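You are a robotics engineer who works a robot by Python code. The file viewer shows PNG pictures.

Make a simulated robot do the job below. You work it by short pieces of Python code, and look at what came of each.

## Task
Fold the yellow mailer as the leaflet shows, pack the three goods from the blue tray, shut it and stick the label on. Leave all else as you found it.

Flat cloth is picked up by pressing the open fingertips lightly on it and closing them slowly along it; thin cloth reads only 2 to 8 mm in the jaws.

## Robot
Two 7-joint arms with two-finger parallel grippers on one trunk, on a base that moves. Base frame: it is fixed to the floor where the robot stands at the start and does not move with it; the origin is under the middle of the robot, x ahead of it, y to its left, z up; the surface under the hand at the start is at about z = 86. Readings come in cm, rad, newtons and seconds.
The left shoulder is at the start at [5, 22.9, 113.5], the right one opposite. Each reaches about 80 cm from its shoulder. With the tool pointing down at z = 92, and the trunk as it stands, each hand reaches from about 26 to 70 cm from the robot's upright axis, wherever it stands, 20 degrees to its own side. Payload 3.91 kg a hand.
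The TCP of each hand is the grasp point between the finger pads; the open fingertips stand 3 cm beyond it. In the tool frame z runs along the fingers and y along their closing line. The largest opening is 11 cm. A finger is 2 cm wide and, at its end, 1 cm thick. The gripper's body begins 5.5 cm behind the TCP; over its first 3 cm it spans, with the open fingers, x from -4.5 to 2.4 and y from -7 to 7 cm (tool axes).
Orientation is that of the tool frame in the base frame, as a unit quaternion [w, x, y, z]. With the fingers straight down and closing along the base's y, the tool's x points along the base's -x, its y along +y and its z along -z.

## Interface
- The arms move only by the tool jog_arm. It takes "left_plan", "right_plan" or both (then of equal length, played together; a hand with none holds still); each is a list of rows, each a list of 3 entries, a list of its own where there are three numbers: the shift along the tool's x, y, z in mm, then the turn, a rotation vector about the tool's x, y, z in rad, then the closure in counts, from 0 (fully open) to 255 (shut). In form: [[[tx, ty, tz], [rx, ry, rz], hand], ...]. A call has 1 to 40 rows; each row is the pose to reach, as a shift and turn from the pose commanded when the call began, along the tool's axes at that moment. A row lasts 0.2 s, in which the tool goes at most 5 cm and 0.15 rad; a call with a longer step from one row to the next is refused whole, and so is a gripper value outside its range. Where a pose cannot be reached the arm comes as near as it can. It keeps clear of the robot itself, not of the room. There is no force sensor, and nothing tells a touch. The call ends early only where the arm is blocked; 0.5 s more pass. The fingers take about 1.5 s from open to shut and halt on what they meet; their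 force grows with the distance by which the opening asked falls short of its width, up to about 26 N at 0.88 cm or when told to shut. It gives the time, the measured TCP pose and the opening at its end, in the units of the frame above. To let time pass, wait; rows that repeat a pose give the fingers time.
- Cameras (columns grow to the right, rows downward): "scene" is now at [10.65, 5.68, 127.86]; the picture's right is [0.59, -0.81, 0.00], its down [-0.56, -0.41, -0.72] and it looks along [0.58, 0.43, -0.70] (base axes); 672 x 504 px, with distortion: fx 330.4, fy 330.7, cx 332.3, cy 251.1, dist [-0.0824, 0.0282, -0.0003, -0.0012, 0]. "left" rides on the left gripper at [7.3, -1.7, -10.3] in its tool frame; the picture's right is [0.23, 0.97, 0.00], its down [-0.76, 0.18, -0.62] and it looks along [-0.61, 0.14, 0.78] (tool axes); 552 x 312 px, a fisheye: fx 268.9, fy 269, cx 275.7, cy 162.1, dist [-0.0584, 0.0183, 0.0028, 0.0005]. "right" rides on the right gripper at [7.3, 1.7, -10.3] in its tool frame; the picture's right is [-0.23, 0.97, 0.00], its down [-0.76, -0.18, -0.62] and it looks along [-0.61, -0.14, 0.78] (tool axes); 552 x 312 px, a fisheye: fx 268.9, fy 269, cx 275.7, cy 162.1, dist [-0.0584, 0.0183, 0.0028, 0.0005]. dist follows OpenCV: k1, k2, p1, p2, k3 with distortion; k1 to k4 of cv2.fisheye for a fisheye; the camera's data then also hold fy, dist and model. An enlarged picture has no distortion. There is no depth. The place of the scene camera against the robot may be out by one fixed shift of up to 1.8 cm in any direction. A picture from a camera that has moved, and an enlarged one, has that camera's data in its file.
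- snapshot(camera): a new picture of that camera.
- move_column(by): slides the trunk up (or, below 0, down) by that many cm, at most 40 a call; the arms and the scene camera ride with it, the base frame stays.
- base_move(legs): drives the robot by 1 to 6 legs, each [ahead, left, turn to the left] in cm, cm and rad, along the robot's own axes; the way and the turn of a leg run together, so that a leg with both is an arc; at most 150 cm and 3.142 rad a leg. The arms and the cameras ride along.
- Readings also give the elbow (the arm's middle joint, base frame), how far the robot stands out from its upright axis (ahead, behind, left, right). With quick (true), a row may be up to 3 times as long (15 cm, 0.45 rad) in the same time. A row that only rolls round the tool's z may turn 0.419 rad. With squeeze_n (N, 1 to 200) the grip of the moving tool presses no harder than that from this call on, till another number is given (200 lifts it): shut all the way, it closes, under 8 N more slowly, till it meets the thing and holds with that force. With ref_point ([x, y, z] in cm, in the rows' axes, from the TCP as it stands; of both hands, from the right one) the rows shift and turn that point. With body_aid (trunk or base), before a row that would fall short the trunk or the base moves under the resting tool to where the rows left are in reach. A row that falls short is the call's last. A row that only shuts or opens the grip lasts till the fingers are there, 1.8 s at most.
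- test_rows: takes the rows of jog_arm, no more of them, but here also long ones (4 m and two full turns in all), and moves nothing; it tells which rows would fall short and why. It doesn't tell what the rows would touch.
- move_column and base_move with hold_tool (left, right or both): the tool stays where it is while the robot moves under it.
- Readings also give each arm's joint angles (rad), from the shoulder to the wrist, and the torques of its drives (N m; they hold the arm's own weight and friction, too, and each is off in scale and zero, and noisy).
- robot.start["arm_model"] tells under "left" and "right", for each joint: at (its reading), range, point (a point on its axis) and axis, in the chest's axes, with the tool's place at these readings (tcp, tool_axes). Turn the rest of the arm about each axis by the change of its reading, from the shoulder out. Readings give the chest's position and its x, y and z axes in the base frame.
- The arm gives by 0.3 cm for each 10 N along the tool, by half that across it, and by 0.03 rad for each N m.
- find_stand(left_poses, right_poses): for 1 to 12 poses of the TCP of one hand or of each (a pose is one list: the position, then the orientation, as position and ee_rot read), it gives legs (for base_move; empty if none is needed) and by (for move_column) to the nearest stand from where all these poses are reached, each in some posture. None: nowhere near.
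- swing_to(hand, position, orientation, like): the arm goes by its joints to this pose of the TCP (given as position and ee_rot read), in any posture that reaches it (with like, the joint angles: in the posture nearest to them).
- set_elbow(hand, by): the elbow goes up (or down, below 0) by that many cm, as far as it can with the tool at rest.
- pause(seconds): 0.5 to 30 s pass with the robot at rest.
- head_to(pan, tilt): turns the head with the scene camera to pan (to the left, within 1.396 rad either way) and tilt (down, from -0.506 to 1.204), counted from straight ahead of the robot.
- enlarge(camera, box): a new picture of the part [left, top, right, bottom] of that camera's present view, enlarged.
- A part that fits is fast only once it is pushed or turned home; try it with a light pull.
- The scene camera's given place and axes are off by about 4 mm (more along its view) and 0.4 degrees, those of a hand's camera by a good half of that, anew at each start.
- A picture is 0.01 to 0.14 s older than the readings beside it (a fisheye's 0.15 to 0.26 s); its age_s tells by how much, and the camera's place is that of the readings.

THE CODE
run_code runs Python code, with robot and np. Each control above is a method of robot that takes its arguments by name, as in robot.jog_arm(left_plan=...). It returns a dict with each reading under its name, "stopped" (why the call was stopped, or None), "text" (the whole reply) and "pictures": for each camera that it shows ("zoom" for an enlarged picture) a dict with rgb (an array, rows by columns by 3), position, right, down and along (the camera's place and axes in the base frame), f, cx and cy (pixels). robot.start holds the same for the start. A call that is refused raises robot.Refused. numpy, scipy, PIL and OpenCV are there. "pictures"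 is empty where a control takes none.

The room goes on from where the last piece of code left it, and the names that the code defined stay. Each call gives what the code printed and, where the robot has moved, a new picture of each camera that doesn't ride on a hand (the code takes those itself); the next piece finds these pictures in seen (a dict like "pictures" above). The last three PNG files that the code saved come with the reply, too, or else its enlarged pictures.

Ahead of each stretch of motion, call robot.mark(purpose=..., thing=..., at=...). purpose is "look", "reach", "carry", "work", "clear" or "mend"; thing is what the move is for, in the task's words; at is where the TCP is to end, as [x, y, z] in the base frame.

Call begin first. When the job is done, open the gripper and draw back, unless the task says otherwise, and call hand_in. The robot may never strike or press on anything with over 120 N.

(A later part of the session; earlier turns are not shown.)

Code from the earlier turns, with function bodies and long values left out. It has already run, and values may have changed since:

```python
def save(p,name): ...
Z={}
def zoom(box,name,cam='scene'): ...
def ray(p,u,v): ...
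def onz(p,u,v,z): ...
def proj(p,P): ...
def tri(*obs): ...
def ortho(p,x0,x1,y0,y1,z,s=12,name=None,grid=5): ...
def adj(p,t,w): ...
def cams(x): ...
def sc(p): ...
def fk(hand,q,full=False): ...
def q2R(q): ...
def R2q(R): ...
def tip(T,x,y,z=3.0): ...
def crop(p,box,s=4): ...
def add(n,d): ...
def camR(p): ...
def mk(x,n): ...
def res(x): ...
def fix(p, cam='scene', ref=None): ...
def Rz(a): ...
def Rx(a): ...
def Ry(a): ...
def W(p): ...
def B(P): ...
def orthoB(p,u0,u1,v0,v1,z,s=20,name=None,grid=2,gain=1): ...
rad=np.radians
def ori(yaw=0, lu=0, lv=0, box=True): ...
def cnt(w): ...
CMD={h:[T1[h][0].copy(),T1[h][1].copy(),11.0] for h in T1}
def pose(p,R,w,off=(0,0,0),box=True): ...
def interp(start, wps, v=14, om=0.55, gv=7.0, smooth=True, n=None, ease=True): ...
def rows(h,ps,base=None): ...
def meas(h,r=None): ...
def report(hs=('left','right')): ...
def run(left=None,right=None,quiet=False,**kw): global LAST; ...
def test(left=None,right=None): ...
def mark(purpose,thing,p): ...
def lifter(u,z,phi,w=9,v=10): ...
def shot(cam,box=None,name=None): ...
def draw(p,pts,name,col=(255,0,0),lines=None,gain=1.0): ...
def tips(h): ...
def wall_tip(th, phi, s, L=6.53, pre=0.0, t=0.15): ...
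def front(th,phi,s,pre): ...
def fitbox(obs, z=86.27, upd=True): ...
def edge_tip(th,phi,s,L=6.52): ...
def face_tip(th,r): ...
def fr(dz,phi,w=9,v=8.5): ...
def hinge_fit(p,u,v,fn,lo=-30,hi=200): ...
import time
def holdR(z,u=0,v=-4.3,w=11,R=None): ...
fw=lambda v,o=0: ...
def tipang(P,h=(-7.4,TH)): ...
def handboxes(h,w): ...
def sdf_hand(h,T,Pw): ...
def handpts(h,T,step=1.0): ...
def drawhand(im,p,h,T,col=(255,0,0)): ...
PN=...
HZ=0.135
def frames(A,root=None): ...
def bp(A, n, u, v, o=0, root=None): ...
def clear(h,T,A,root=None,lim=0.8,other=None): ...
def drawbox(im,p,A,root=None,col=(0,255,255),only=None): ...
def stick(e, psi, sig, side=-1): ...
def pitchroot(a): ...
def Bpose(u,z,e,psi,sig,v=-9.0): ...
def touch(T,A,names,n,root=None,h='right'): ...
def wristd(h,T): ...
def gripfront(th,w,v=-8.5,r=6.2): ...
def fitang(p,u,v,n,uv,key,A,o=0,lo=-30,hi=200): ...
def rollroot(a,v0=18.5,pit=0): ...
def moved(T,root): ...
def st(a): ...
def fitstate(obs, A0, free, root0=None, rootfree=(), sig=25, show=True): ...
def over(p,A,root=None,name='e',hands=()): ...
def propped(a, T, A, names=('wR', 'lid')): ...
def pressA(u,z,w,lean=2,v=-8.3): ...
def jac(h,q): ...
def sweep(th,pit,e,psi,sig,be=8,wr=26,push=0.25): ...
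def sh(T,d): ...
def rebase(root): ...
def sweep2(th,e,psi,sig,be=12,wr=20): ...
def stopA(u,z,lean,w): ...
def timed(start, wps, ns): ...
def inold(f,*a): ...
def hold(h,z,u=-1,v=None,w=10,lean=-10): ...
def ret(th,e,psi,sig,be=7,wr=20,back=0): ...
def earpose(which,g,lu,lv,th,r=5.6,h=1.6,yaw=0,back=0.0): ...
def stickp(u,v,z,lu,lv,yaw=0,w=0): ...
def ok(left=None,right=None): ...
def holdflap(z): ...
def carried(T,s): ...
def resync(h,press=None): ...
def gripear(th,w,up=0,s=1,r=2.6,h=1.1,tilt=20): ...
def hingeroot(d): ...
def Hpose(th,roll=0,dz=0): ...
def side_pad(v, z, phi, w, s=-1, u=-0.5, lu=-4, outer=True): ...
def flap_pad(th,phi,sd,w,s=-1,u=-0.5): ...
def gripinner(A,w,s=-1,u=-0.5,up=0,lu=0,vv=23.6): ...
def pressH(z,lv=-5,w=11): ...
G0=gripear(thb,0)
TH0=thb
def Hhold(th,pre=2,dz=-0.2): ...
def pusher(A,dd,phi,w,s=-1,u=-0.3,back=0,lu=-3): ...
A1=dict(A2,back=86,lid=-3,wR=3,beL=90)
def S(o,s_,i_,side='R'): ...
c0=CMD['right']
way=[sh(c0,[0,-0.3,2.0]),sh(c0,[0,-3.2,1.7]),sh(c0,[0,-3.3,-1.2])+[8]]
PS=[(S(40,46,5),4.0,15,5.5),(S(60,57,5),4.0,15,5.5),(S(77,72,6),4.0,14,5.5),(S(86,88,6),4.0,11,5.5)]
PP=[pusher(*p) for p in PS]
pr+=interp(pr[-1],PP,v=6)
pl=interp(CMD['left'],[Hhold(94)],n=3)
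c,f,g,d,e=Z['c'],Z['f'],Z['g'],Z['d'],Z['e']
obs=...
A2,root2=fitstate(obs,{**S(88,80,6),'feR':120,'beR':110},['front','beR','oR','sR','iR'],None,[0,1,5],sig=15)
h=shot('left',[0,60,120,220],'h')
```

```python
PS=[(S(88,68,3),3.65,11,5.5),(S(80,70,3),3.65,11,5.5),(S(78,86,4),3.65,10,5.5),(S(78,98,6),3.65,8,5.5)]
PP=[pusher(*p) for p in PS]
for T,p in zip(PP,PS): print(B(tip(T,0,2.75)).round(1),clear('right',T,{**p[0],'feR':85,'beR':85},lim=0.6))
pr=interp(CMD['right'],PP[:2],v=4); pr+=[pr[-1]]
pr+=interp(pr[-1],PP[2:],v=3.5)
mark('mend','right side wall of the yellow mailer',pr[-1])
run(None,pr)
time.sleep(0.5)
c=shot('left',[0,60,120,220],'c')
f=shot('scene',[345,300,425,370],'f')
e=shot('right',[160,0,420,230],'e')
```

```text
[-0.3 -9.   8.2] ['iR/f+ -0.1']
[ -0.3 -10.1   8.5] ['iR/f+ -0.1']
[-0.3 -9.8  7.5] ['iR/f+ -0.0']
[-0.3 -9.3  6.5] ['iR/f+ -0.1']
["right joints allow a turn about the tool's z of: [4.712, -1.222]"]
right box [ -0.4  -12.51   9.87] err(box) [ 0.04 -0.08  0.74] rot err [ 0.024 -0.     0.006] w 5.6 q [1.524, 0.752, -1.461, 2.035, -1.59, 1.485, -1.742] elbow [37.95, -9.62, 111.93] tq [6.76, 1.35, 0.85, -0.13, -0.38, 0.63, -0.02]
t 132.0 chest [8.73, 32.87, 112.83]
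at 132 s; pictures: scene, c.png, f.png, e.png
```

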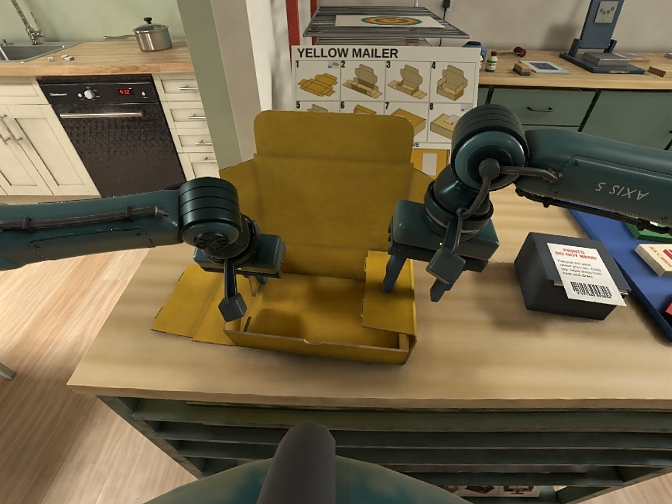

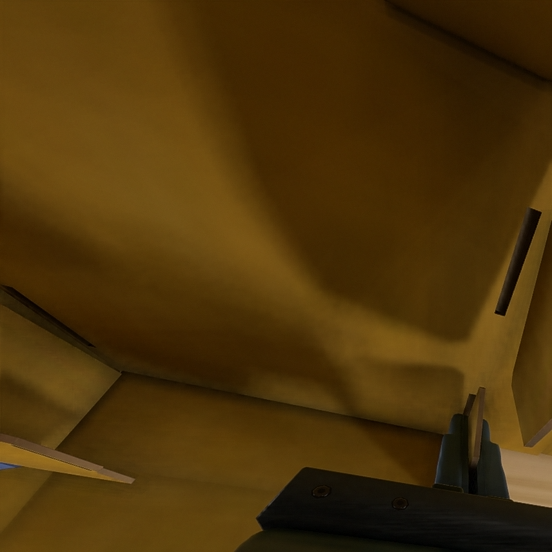

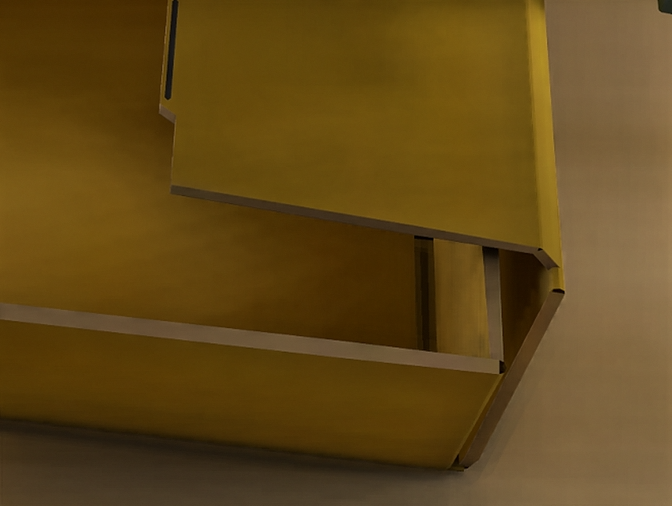

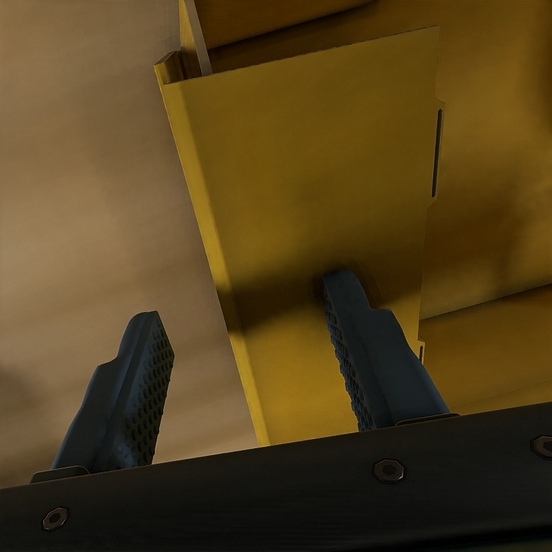

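```python
report()
print(A1)
shot('scene',[130,110,550,425],'s1')
shot('right',None,'r1')
shot('left',None,'l1')
```

```text
left box [ 3.51 11.29  3.73] err(box) [-0.07 -0.24  0.12] rot err [-0.021 -0.006  0.002] w 0.23 q [1.429, 0.677, -1.597, 1.983, 1.018, -1.372, 1.244] elbow [38.64, 73.88, 109.43] tq [10.52, 0.76, 3.49, 1.37, 0.2, -0.67, -0.23]
right box [ -0.4  -12.51   9.87] err(box) [ 0.04 -0.08  0.74] rot err [ 0.024 -0.     0.006] w 5.6 q [1.524, 0.752, -1.461, 2.035, -1.59, 1.485, -1.742] elbow [37.95, -9.62, 111.93] tq [6.76, 1.35, 0.85, -0.13, -0.38, 0.63, -0.02]
t 132.0 chest [8.73, 32.87, 112.83]
{'front': np.float64(70.42858828718357), 'back': 86, 'lid': -3, 'wR': 3, 'feR': np.float64(76.58185899512262), 'feL': np.float64(81.93678383131103), 'beR': np.float64(79.57845356426142), 'beL': 90, 'wL': np.float64(-4.360308854349407), 'oR': np.float64(22.722273227754872), 'sR': np.float64(49.424112756457134), 'iR': np.float64(13.45268319022342)}
at 132 s; pictures: s1.png, r1.png, l1.png
```

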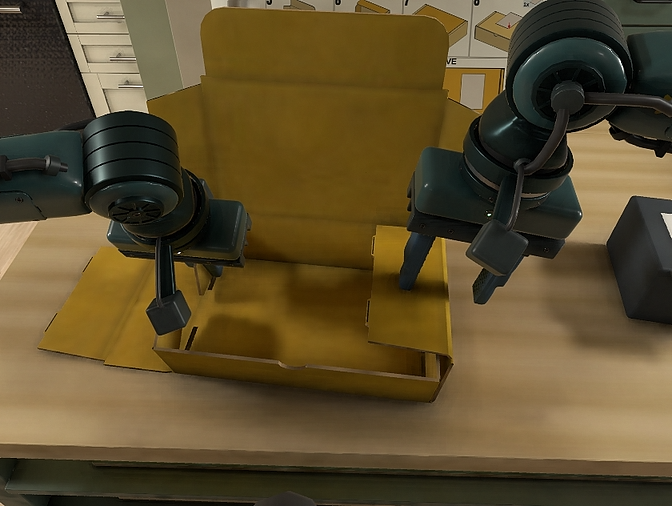

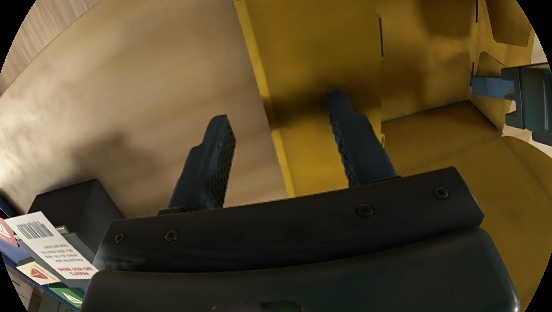

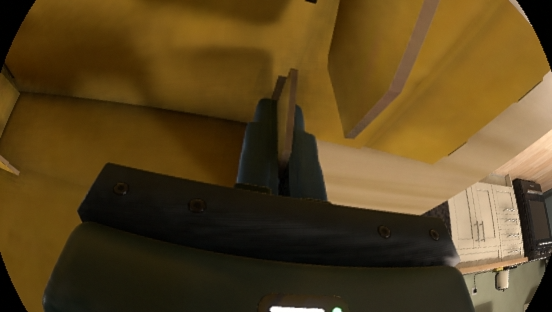

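```python
print(PN)
print(G0,TH0)
shot('scene',[335,290,435,365],'s2')
shot('scene',[325,215,445,305],'s3')
shot('left',[0,60,120,220],'l2')
```

```text
{'base': (None, None, None, [(-7.4, -11.85), (7.45, -11.85), (7.45, 11.85), (-7.4, 11.85)]), 'front': ('base', (-7.4, 0), (-1, 0), [(-7.4, -11.55), (-13.92, -11.55), (-13.92, 11.55), (-7.4, 11.55)]), 'back': ('base', (7.45, 0), (1, 0), [(7.45, -11.55), (14, -11.55), (14, 11.55), (7.45, 11.55)]), 'lid': ('back', (14, 0), (1, 0), [(14, -10.75), (28.5, -10.75), (28.5, 10.75), (14, 10.75)]), 'flap': ('lid', (28.5, 0), (1, 0), [(28.5, -10.35), (33, -10.25), (34, -9.7), (34.5, -8.7), (34.5, 8.7), (34, 9.7), (33, 10.25), (28.5, 10.35)]), 'feL': ('front', (0, 11.5), (0, 1), [(-7.75, 11.5), (-7.75, 18.2), (-8.1, 18.55), (-12.15, 18.55), (-13.42, 16.05), (-13.72, 11.5)]), 'beL': ('back', (0, 11.5), (0, 1), [(7.85, 11.5), (7.85, 18.2), (8.2, 18.55), (12.25, 18.55), (13.5, 16.05), (13.8, 11.5)]), 'wL': ('lid', (0, 10.7), (0, 1), [(14.3, 10.7), (14.7, 12), (15.3, 13), (16.2, 14), (17.5, 15), (20.6, 16.4), (26, 16.4), (28, 10.7)]), 'oL': ('base', (0, 11.85), (0, 1), [(-7.55, 11.85), (-7.55, 18.4), (7.6, 18.4), (7.6, 11.85)]), 'sL': ('oL', (0, 18.4), (0, 1), [(-7.15, 18.4), (-7.15, 19.05), (7.2, 19.05), (7.2, 18.4)]), 'iL': ('sL', (0, 19.05), (0, 1), [(-7.15, 19.05), (-6.85, 25.4), (-5.3, 25.4), (-5.1, 25.75), (-2.7, 25.75), (-2.5, 25.4), (2.5, 25.4), (2.7, 25.75), (5.1, 25.75), (5.3, 25.4), (6.9, 25.4), (7.2, 19.05)]), 'feR': ('front', (0, -11.5), (0, -1), [(-7.75, -11.5), (-7.75, -18.2), (-8.1, -18.55), (-12.15, -18.55), (-13.42, -16.05), (-13.72, -11.5)]), 'beR': ('back', (0, -11.5), (0, -1), [(7.85, -11.5), (7.85, -18.2), (8.2, -18.55), (12.25, -18.55), (13.5, -16.05), (13.8, -11.5)]), 'wR': ('lid', (0, -10.7), (0, -1), [(14.3, -10.7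), (14.7, -12), (15.3, -13), (16.2, -14), (17.5, -15), (20.6, -16.4), (26, -16.4), (28, -10.7)]), 'oR': ('base', (0, -11.85), (0, -1), [(-7.55, -11.85), (-7.55, -18.4), (7.6, -18.4), (7.6, -11.85)]), 'sR': ('oR', (0, -18.4), (0, -1), [(-7.15, -18.4), (-7.15, -19.05), (7.2, -19.05), (7.2, -18.4)]), 'iR': ('sR', (0, -19.05), (0, -1), [(-7.15, -19.05), (-6.85, -25.4), (-5.3, -25.4), (-5.1, -25.75), (-2.7, -25.75), (-2.5, -25.4), (2.5, -25.4), (2.7, -25.75), (5.1, -25.75), (5.3, -25.4), (6.9, -25.4), (7.2, -19.05)])}
[array([58.697, 44.743, 91.247]), array([[-0.988,  0.116, -0.104],
       [ 0.115,  0.993,  0.012],
       [ 0.105,  0.   , -0.995]]), 0.0] 64
at 132 s; pictures: s2.png, s3.png, l2.png
```

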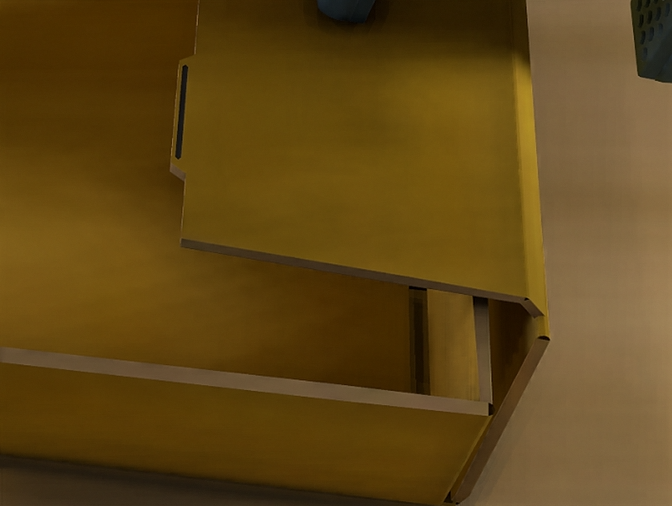

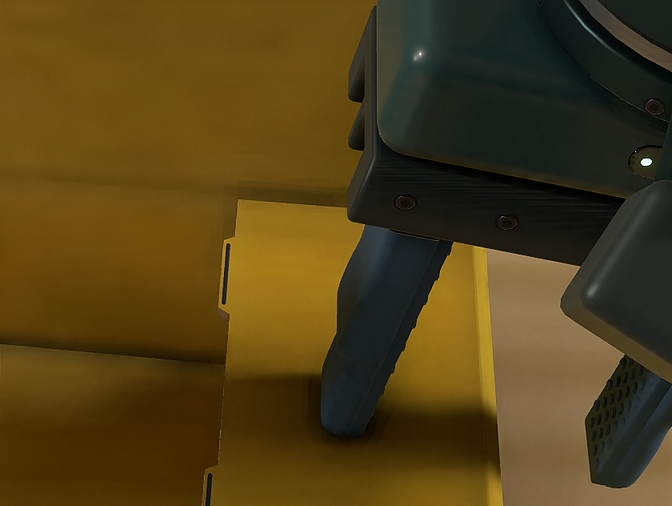

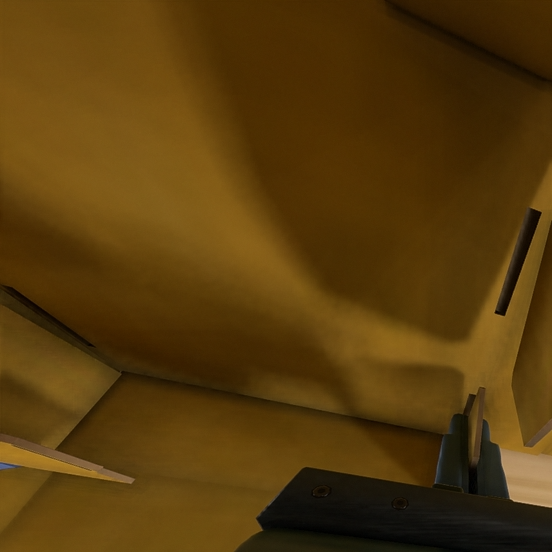

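```python
obs=[(Z['s2'],181,239,'iR',-6.85,-25.4,-HZ),(Z['s2'],528,298,'iR',-7.15,-19.05,-HZ),(Z['s2'],550,338,'oR',-7.55,-18.4,-HZ),(Z['s2'],538,339,'oR',-7.55,-18.4,HZ),
(Z['s2'],458,503,'oR',-7.55,-11.85,-HZ),(Z['s2'],490,416,'front',-13.92,-11.55,-HZ),(Z['s2'],490,403,'front',-13.92,-11.55,HZ),(Z['s2'],444,501,'front',-7.4,-11.55,-HZ),
(Z['s3'],238,200,'iR',6.9,-25.4,-HZ),(Z['s2'],170,163,'iR',-5.1,-25.75,-HZ),(Z['s2'],179,60,'iR',-2.7,-25.75,-HZ),(Z['s3'],224,241,'iR',5.1,-25.75,-HZ),(Z['s3'],219,308,'iR',2.7,-25.75,-HZ),
(Z['s1'],153,349,'front',-13.92,11.55,HZ),(Z['s1'],39,349,'iL',-6.85,25.4),(Z['s1'],174,373,'front',-7.4,11.55,-HZ)]
A2,root2=fitstate(obs,{**A1,'oR':80,'sR':50,'iR':42,'front':75,'feR':90,'beR':90},['oR','sR','iR','front','oL'],rootfree=range(6))
over(Z['s2'],A2,root2,'e1'); over(Z['s1'],A2,root2,'e2',hands=('left','right'))
print(bp(A2,'feR',-13.42,-16.05,0,root2),bp(A2,'iR',-4.5,-20.1,HZ,root2),bp(A2,'beR',13.5,-16.05,0,root2))
shot('right',[200,0,420,210],'r2')
```

```text
{'oR': 83.7, 'sR': 44.2, 'iR': 50.2, 'front': 75.5, 'oL': 0.7} root [ 0.18 -0.07 -0.26 -0.17 -0.69 -0.02] res [2.5 1.2 1.8 2.8 3.8 1.3 0.8 4.4 2.7 1.8 2.9 1.5 2.1 2.5 0.4 2.4]
[ -4.414 -11.546   6.819] [ -4.411 -11.163   6.774] [  3.429 -11.55    6.299]
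at 132 s; pictures: e1.png, e2.png, r2.png
```

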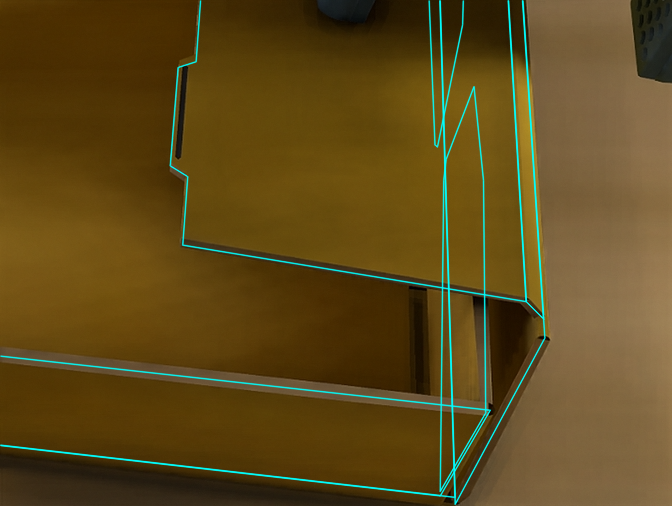

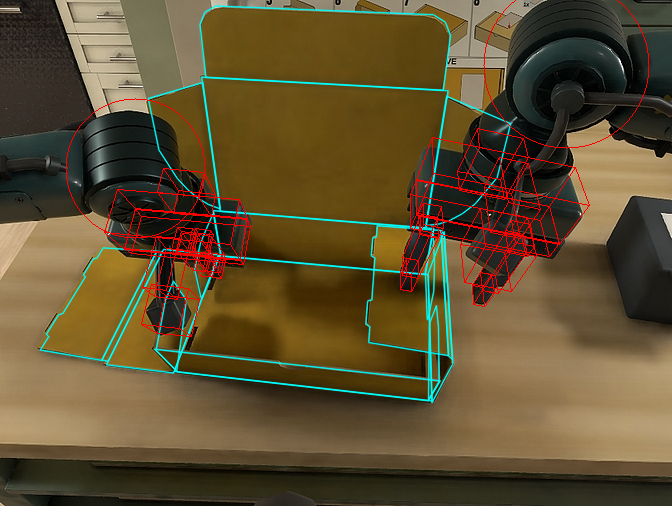

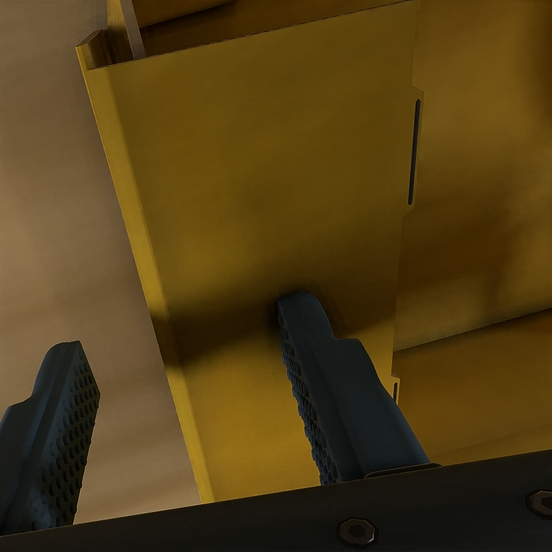

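```python
over(Z['l2'],A2,None,'e1')
def piv(p,yaw,phi,lu,w,x=-1.0):
    # right hand: the inner finger's pad edge (at tool x) stands at p; the hand leans by phi toward its other finger
    R=Rz(rad(yaw))@ori(0,lu,-phi); return pose(p,R,w,off=(x,w/2,3))
T=[*meas('right'),5.6]
print('pad edge corners',B(tip(T,-1,2.8)).round(2),B(tip(T,1,2.8)).round(2))
Tc=CMD['right']; print('cmd',B(tip(Tc,-1,2.75)).round(2),B(tip(Tc,1,2.75)).round(2))
print(bp(A2,'iR',0,-22.7,-HZ,root2))
for k in np.linspace(0,1,7):
    T=piv([0.7-1.5*k,-8.8,7.0],-88*k,9+3*k,3,min(10.5,5.6+4.9*k/0.45))
    print(round(k,2),B(T[0]).round(1),clear('right',T,A2,root2,1.2,other=[*meas('left'),0.3]),round(wristd('right',T),1))
```

```text
pad edge corners [ 0.72 -9.26  7.42] [-1.28 -9.27  7.32]
cmd [ 0.7  -9.3   6.59] [-1.3  -9.3   6.49]
[ 0.085 -8.574  7.177]
0.0 [ -0.2 -12.    9.6] ['iR/f+ -0.1'] 37.8
0.17 [ -1.4 -12.6   9.4] ['iR/f+ -0.1'] 35.5
0.33 [ -3.1 -12.8   9.2] ['iR/f+ -0.1'] 33.0
0.5 [ -4.7 -12.3   9. ] ['iR/f+ -0.1'] 31.0
0.67 [ -5.7 -11.    9. ] ['iR/f+ -0.1'] 30.0
0.83 [-6.3 -9.6  8.9] ['iR/f+ -0.1'] 29.9
1.0 [-6.6 -8.1  8.9] ['iR/f+ -0.1'] 30.7
at 132 s; pictures: e1.png
```

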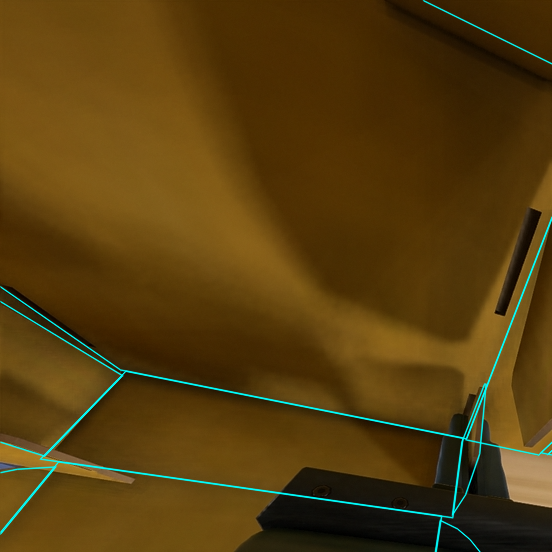

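```python
ks=np.cumsum([0.5]+[1]*11+[0.5]); ks/=ks[-1]
r=[piv([0.7-1.5*k,-9.25+0.1*k,6.6+0.4*min(1,k/0.12)],-88*k,8+4*min(1,2*k),-3+6*min(1,k/0.25),min(10.5,5.5+5.0*k/0.42)) for k in ks]
c1=piv([-0.8,-9.15,7.0],-88,12,3,8.5); c2=piv([-0.8,-9.15,6.4],-88,12,3,7.2); c3=piv([-0.8,-9.2,5.5],-88,12,3,6.6)
r+=timed(r[-1],[c1,c2,c3],[2,3,3])
l=[CMD['left']]*15+timed(CMD['left'],[Hhold(96)],[4])
for T in r[:15:2]: print(clear('right',T,A2,root2,1.0,other=[*meas('left'),0.3]))
print(B(tip(c2,0,-3.6)).round(2),B(tip(c3,0,-3.3)).round(2))
ok(l,r)
mark('work','mailer front wall and right inner wall',c3)
run(l,r); time.sleep(0.5)
shot('scene',[130,110,550,425],'s1'); shot('scene',[325,280,445,370],'s2'); shot('right',None,'r1')
```

```text
['iR/f+ -0.4']
['iR/f+ -0.1']
['iR/f+ -0.1']
['iR/f+ -0.1']
['iR/f+ -0.1']
['iR/f+ -0.1']
['iR/f+ -0.1']
['front/f- 0.2', 'iR/f+ -0.1']
[-7.88 -8.32  4.96] [-7.29 -8.36  4.18]
21 every row is in reach
["left joints allow a turn about the tool's z of: [4.712, -2.793]", "right joints allow a turn about the tool's z of: [2.967, -3.142]"]
left box [ 3.25 11.44  3.68] err(box) [-0.2  -0.1   0.21] rot err [-0.023 -0.007  0.005] w 0.23 q [1.414, 0.688, -1.609, 2.005, 0.962, -1.358, 1.272] elbow [38.55, 74.04, 108.99] tq [10.46, -0.6, 3.67, 2.07, 0.3, -0.39, -0.27]
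right box [-4.94 -8.69  8.39] err(box) [-0.26 -0.24  0.59] rot err [-0.     0.008 -0.007] w 6.74 q [1.499, 0.56, -1.511, 2.178, -1.813, 1.599, 0.136] elbow [41.44, -4.49, 111.21] tq [10.01, 0.46, 2.48, -2.62, -2.1, -0.6, 0.11]
t 136.4 chest [8.71, 32.88, 113.22]
at 137 s; pictures: scene, s1.png, s2.png, r1.png
```

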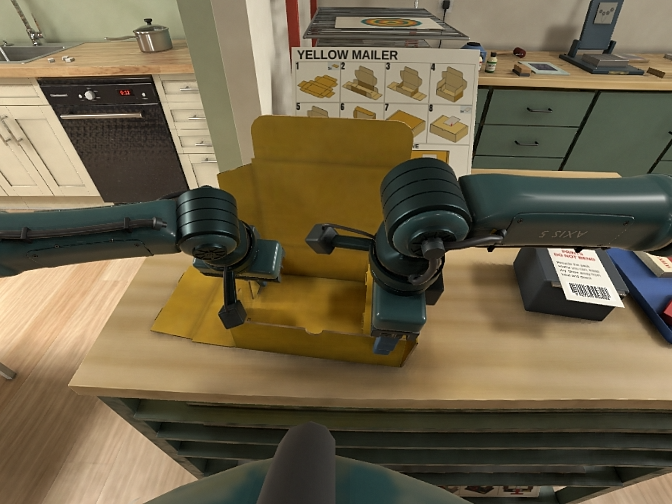

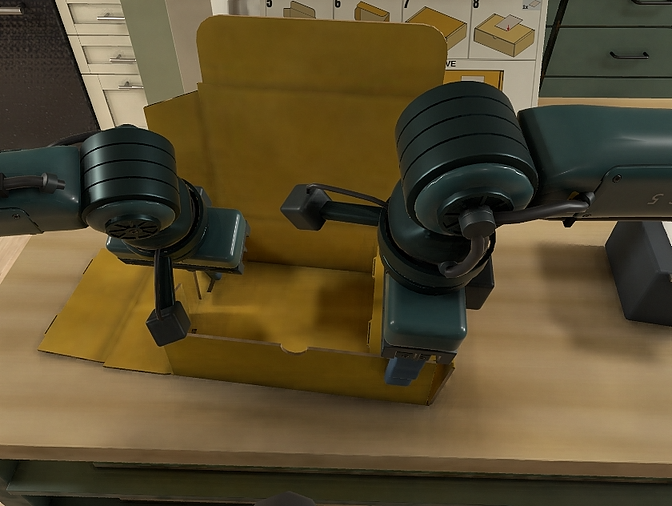

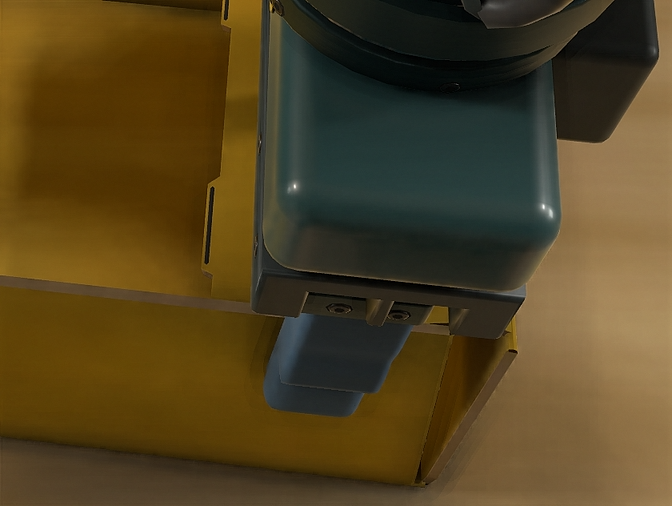

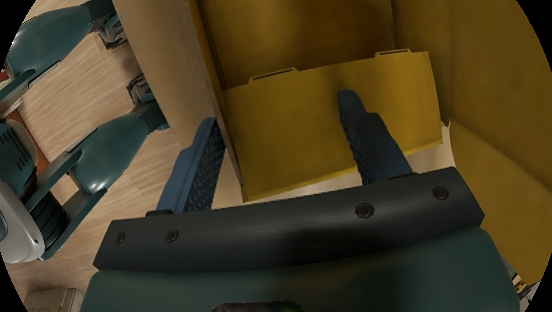

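```python
shot('right',[190,20,470,230],'r2'); shot('left',[0,60,120,220],'l2'); shot('scene',[380,315,430,372],'s3')
```

```text
at 137 s; pictures: r2.png, l2.png, s3.png
```

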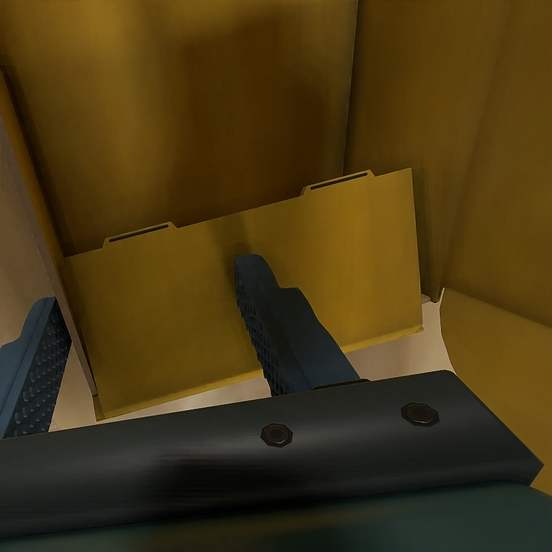

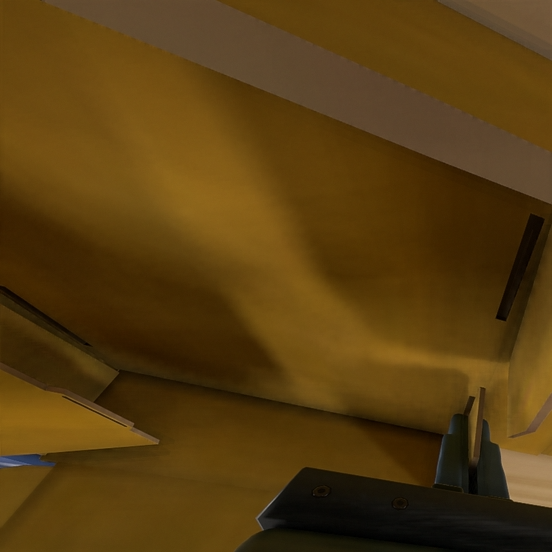

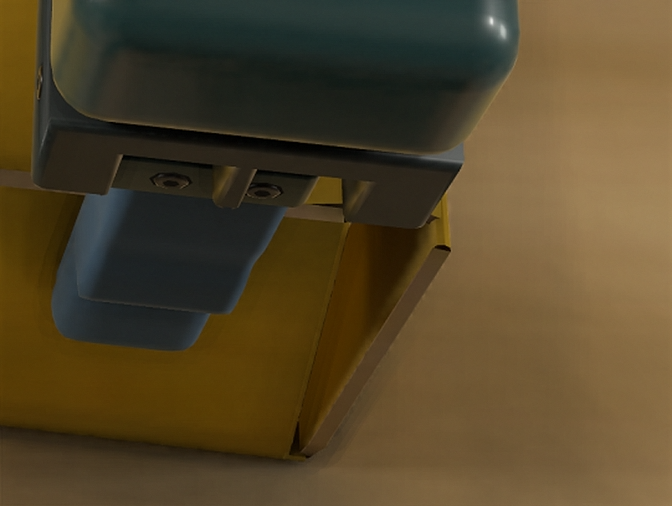

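```python
obs=[(Z['r2'],412,167,'iR',6.9,-25.4,-HZ),(Z['r2'],422,325,'iR',7.2,-19.05,-HZ),(Z['r2'],95,419,'iR',-7.15,-19.05,-HZ),(Z['r2'],106,237,'iR',-5.1,-25.75,-HZ),(Z['r2'],170,221,'iR',-2.7,-25.75,-HZ),(Z['r2'],305,186,'iR',2.7,-25.75,-HZ),(Z['r2'],370,170,'iR',5.1,-25.75,-HZ),
(Z['r2'],437,302,'back',14,-11.55,HZ),(Z['r2'],93,395,'front',-13.92,-11.55,HZ),
(Z['s3'],451,251,'oR',-7.55,-18.4,-HZ),(Z['s3'],436,248,'oR',-7.55,-18.4,HZ),(Z['s3'],312,457,'oR',-7.55,-11.85,-HZ),(Z['s3'],346,223,'front',-13.92,-11.55,-HZ),(Z['s3'],289,456,'front',-7.4,-11.55,-HZ),
(Z['s2'],202,262,'iR',-5.1,-25.75,-HZ),(Z['s2'],208,184,'iR',-2.7,-25.75,-HZ),(Z['l2'],159,440,'iR',6.9,-25.4,-HZ),(Z['l2'],120,371,'base',7.32,-11.37,HZ),
(Z['s1'],38,350,'iL',-6.85,25.4),(Z['s1'],174,375,'front',-7.4,11.55,-HZ)]
A3,root3=fitstate(obs,{**A2,'oR':78,'sR':55,'iR':70,'front':90,'back':88},['oR','sR','iR','front','back'],rootfree=range(6))
over(Z['r2'],A3,root3,'e1',hands=('right',)); over(Z['s3'],A3,root3,'e2')
T=[*meas('right'),6.74]
print('pad edge corners',B(tip(T,-1,3.37)).round(2),B(tip(T,1,3.37)).round(2),'front',B(tip(T,-1,-3.37)).round(2))
print('i crease',bp(A3,'iR',0,-19.05,0,root3).round(2),'edge',bp(A3,'iR',0,-25.4,0,root3).round(2),'ear',bp(A3,'feR',-13.72,-11.5,HZ,root3).round(2),bp(A3,'beR',13.5,-16.05,HZ,root3).round(2))
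print(clear('right',T,A3,root3,1.0))
```

```text
{'oR': 80.4, 'sR': 73.1, 'iR': 45.5, 'front': 91.1, 'back': 87.2} root [-0.08  0.02 -0.05 -0.46 -0.14 -0.78] res [2.3 7.9 7.8 1.9 2.  4.2 2.1 1.2 3.1 4.  3.  6.9 1.9 4.3 4.4 2.1 4.6 3.  1.5 1.3]
pad edge corners [-1.01 -9.47  6.08] [-1.07 -7.47  6.18] front [-7.61 -9.57  4.73]
i crease [ -0.26 -12.28   6.94] edge [-0.18 -6.3   4.82] ear [ -7.53 -11.19   6.48] [  2.95 -11.33   6.45]
['front/f- -0.0', 'iR/f+ 0.1', 'iR/f- 0.5']
at 137 s; pictures: e1.png, e2.png
```

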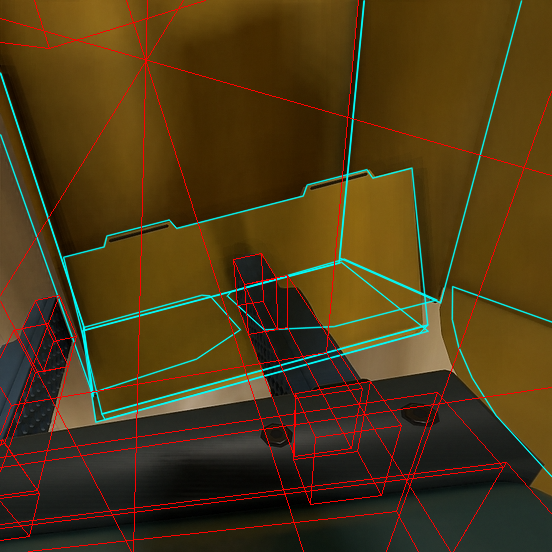

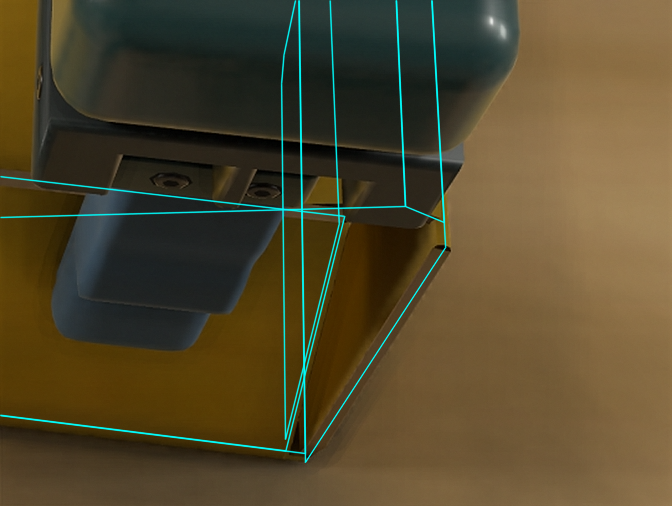

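```python
d1=piv([-0.8,-8.85,5.0],-88,12,3,7.05); d2=piv([-0.8,-8.65,3.9],-88,12,3,7.05)
r=timed(CMD['right'],[d1,d2],[2,3])
ok(None,r); mark('work','mailer right inner wall',d2)
run(None,r); report(['left']); time.sleep(0.5)
shot('right',[190,20,470,230],'r2'); shot('left',[0,60,120,220],'l2'); shot('scene',[380,315,430,372],'s3')
```

```text
5 every row is in reach
["right joints allow a turn about the tool's z of: [2.967, -3.142]"]
right box [-4.73 -7.89  6.29] err(box) [0.17 0.02 0.14] rot err [0.001 0.004 0.007] w 7.07 q [1.463, 0.541, -1.548, 2.164, -1.874, 1.571, 0.136] elbow [41.51, -4.23, 110.26] tq [11.88, 1.02, 3.96, -0.54, -0.42, -0.08, 0.24]
t 138.0 chest [8.84, 32.86, 113.25]
left box [ 3.26 11.43  3.69] err(box) [-0.19 -0.11  0.22] rot err [-0.021 -0.004  0.006] w 0.23 q [1.415, 0.689, -1.607, 2.009, 0.963, -1.36, 1.272] elbow [38.44, 74.07, 109.18] tq [10.33, -0.05, 3.61, 1.36, 0.1, -0.42, -0.25]
t 138.0 chest [8.84, 32.86, 113.25]
at 138 s; pictures: scene, r2.png, l2.png, s3.png
```

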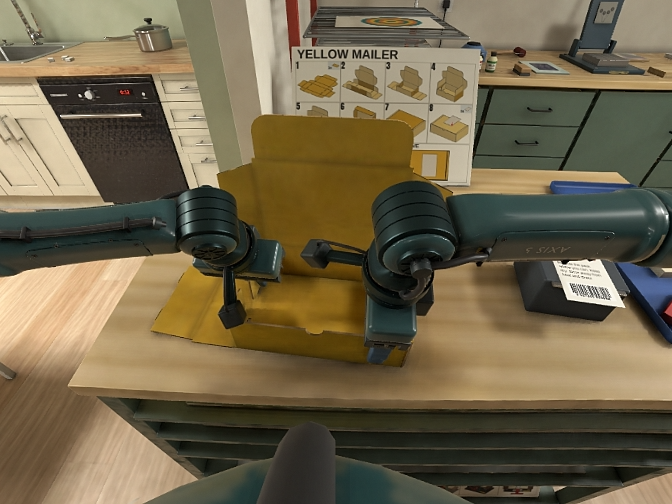

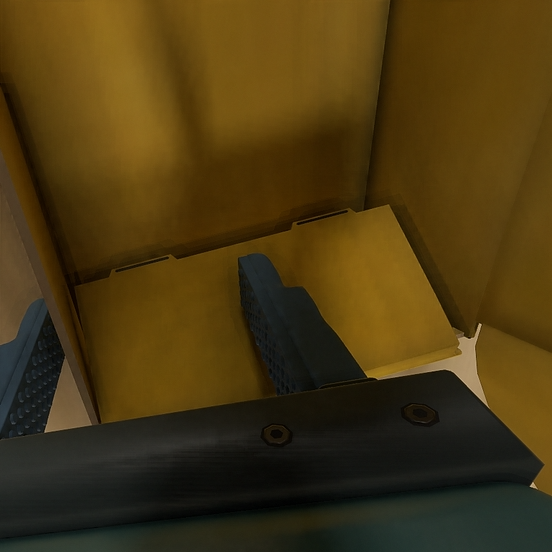

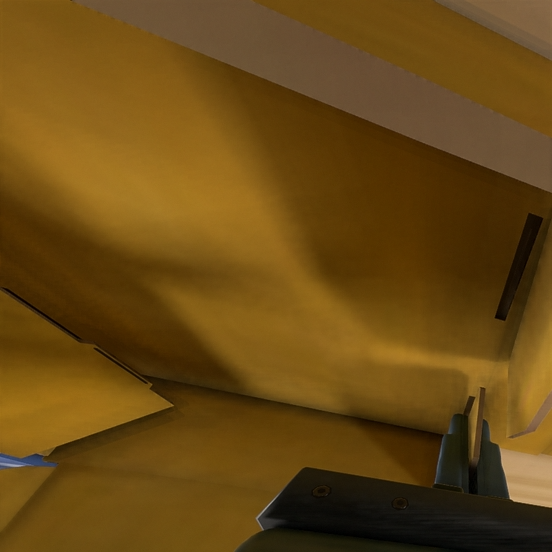

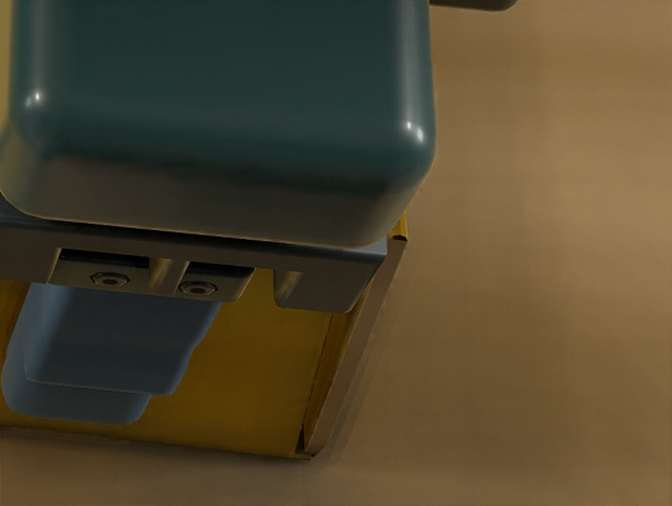

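```python
A4={**A3,'oR':88,'sR':72,'iR':68,'front':89,'back':88,'feR':90,'beR':90}
wp=[piv([-0.8,-8.65,3.9],-82,12,3,8.7),piv([-0.6,-8.7,3.85],-60,11,2,8.9),piv([-0.2,-8.8,3.75],-36,9,1,8.2),piv([0.2,-9.0,3.55],-12,7,0,5.6),piv([0.4,-9.6,3.15],0,4,0,3.0),
    piv([0.4,-10.6,2.85],0,1,0,1.5),pose([-0.6,-11.5,2.8],ori(0,0,0),0,off=(0,0,3))]
r=timed(CMD['right'],wp,[2,3,3,3,3,3,3])
for T in r: print(B(T[0]).round(1),round(T[2],1),clear('right',T,A4,None,0.9,other=[*meas('left'),0.3]))
ok(None,r)
```

```text
TOO FAST 0.88 0.151
[-5.5 -8.1  6. ] 8.1 ['iR/f+ 0.0']
[-5.8 -8.4  6. ] 8.7 ['iR/f+ 0.0']
[-5.7 -9.   6. ] 8.8 ['iR/f+ -0.0']
[-5.5 -9.7  6. ] 8.9 ['iR/f+ -0.0']
[ -5.3 -10.4   6. ] 8.9 ['iR/f+ -0.1']
[ -5. -11.   6.] 8.8 ['iR/f+ -0.1']
[ -4.3 -11.6   6. ] 8.5 ['iR/f+ -0.1']
[ -3.6 -11.9   6.1] 8.2 ['iR/f+ -0.1']
[ -2.9 -11.9   6.1] 7.6 ['iR/f+ -0.1']
[ -2.1 -11.9   6.2] 6.6 ['iR/f+ -0.2']
[ -1.4 -11.9   6.2] 5.6 ['iR/f+ -0.3']
[ -1.  -11.7   6.2] 4.7 ['iR/f+ -0.5']
[ -0.7 -11.4   6.1] 3.8 ['iR/f+ -0.5']
[ -0.6 -11.3   6. ] 3.0 ['oR/f- 0.5', 'sR/f- 0.6', 'iR/f+ -0.5']
[ -0.6 -11.3   6. ] 2.4 ['feR/f- 0.8', 'beR/f- 0.8', 'oR/f- 0.3', 'sR/f- 0.4', 'iR/f+ -0.4']
[ -0.6 -11.4   5.9] 2.0 ['feR/f- 0.6', 'beR/f- 0.6', 'oR/f- 0.2', 'sR/f- 0.2', 'iR/f+ -0.5', 'iR/f- 0.8']
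[ -0.6 -11.4   5.8] 1.5 ['feR/f+ 0.7', 'feR/f- 0.5', 'beR/f+ 0.7', 'beR/f- 0.5', 'oR/f- -0.0', 'sR/f+ 0.7', 'sR/f- -0.0', 'iR/f+ -0.5', 'iR/f- 0.6']
[ -0.6 -11.4   5.8] 1.0 ['feR/f+ 0.4', 'feR/f- 0.3', 'beR/f+ 0.5', 'beR/f- 0.3', 'oR/f- -0.3', 'sR/f+ 0.4', 'sR/f- -0.3', 'iR/f+ -0.7', 'iR/f- 0.3']
[ -0.6 -11.5   5.8] 0.5 ['feR/f+ 0.1', 'feR/f- 0.1', 'beR/f+ 0.2', 'beR/f- 0.1', 'oR/f+ 0.6', 'oR/f- -0.5', 'sR/f+ 0.1', 'sR/f- -0.5', 'iR/f+ -0.7', 'iR/f- 0.1']
[ -0.6 -11.5   5.8] 0.0 ['feR/f+ -0.1', 'feR/f- -0.1', 'beR/f+ -0.0', 'beR/f- -0.0', 'oR/f+ 0.3', 'oR/f- -0.7', 'sR/f+ -0.2', 'sR/f- -0.7', 'iR/f+ -0.6', 'iR/f- -0.1']
20 every row is in reach
at 138 s; pictures: scene
```

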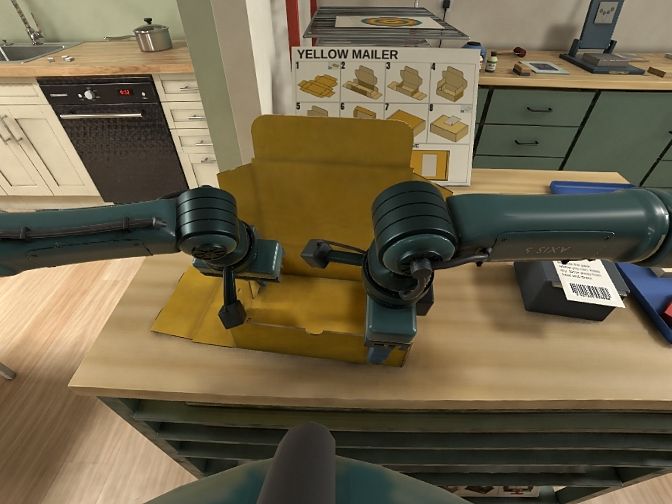

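```python
r=timed(CMD['right'],wp,[2,3,4,3,3,3,3]); r+=[r[-1]]
mark('work','mailer right inner wall',r[-1])
run(None,r); report(['left']); time.sleep(0.5)
shot('right',[200,0,420,200],'r2'); shot('left',[0,80,70,180],'l2'); shot('scene',[350,280,450,372],'s3')
```

```text
TOO FAST 0.85 0.156
Traceback (most recent call last):
  File "code103", line 4, in <module>
    run(None,r); report(['left']); time.sleep(0.5)
    ~~~^^^^^^^^
  File "code17", line 56, in run
    r=robot.jog_arm(**{h+'_plan':rows(h,p[i:i+40]) for h,p in pl.items()},**kw); LAST=r
Refused: row 11 steps farther than a row can; nothing moved
at 138 s; pictures: scene
```

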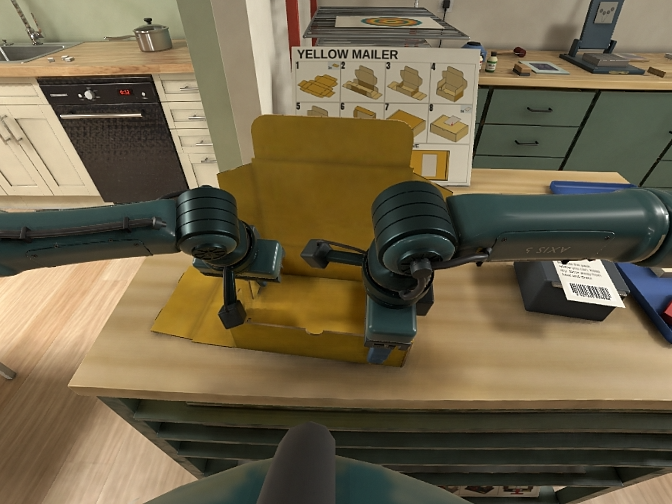

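```python
r=timed(CMD['right'],wp,[2,3,4,4,3,3,3]); r+=[r[-1]]
mark('work','mailer right inner wall',r[-1])
run(None,r); report(['left']); time.sleep(0.5)
shot('right',[200,0,420,200],'r2'); shot('left',[0,80,70,180],'l2'); shot('scene',[350,280,450,372],'s3')
```

```text
["right joints allow a turn about the tool's z of: [4.712, -1.222]"]
right box [ -0.63 -11.44   6.05] err(box) [-0.03  0.06  0.25] rot err [0.024 0.001 0.006] w 1.74 q [1.532, 0.627, -1.597, 1.946, -1.613, 1.515, -1.705] elbow [40.5, -6.79, 111.93] tq [13.48, 0.98, 3.56, -1.0, -0.25, 0.62, 0.47]
t 142.7 chest [8.84, 32.84, 113.22]
left box [ 3.37 11.32  3.76] err(box) [-0.08 -0.22  0.29] rot err [-0.022 -0.002 -0.   ] w 0.23 q [1.415, 0.688, -1.607, 2.009, 0.965, -1.356, 1.269] elbow [38.44, 74.07, 109.18] tq [10.71, 1.2, 3.33, 0.45, -0.07, -0.93, -0.18]
t 142.7 chest [8.84, 32.84, 113.22]
at 143 s; pictures: scene, r2.png, l2.png, s3.png
```

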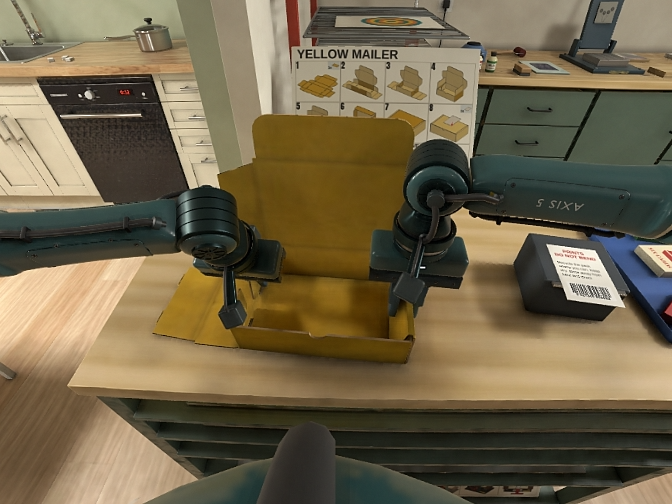

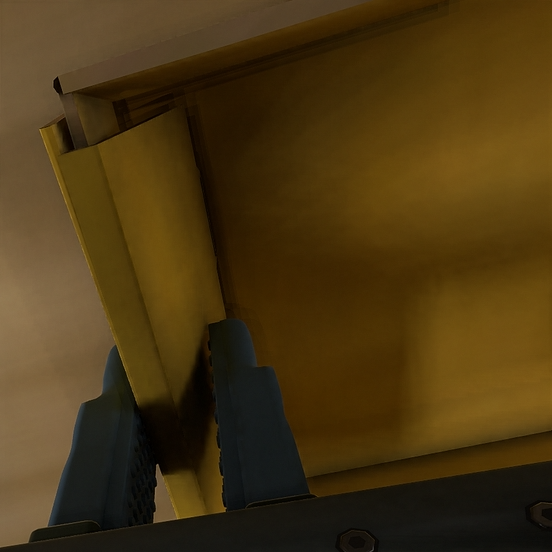

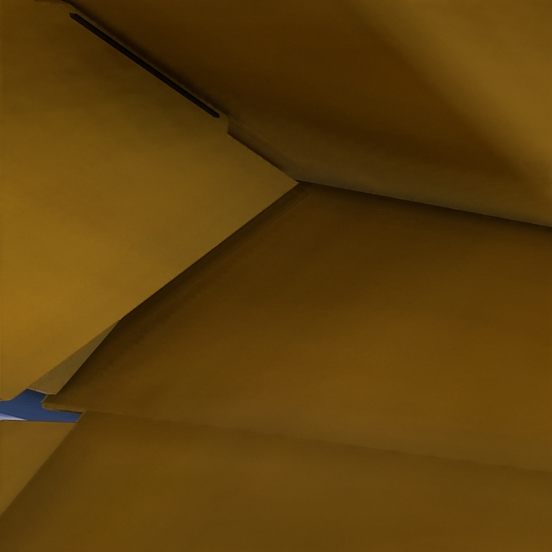

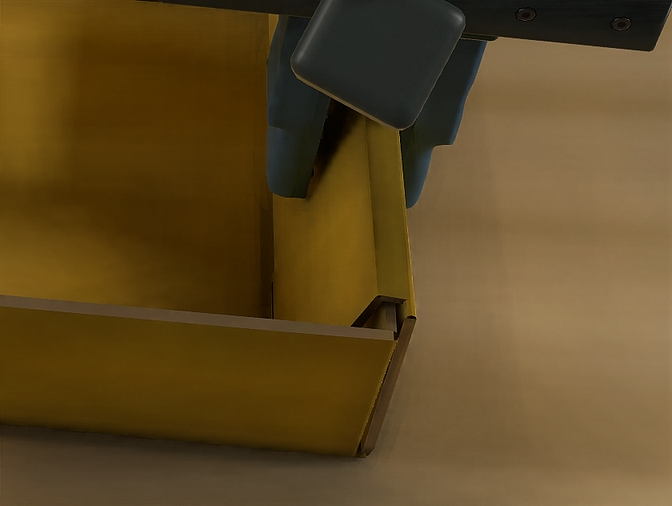

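```python
shot('scene',[385,318,425,368],'s4'); shot('right',[215,15,300,95],'r3'); shot('left',[0,70,45,135],'l3')
```

```text
at 143 s; pictures: s4.png, r3.png, l3.png
```

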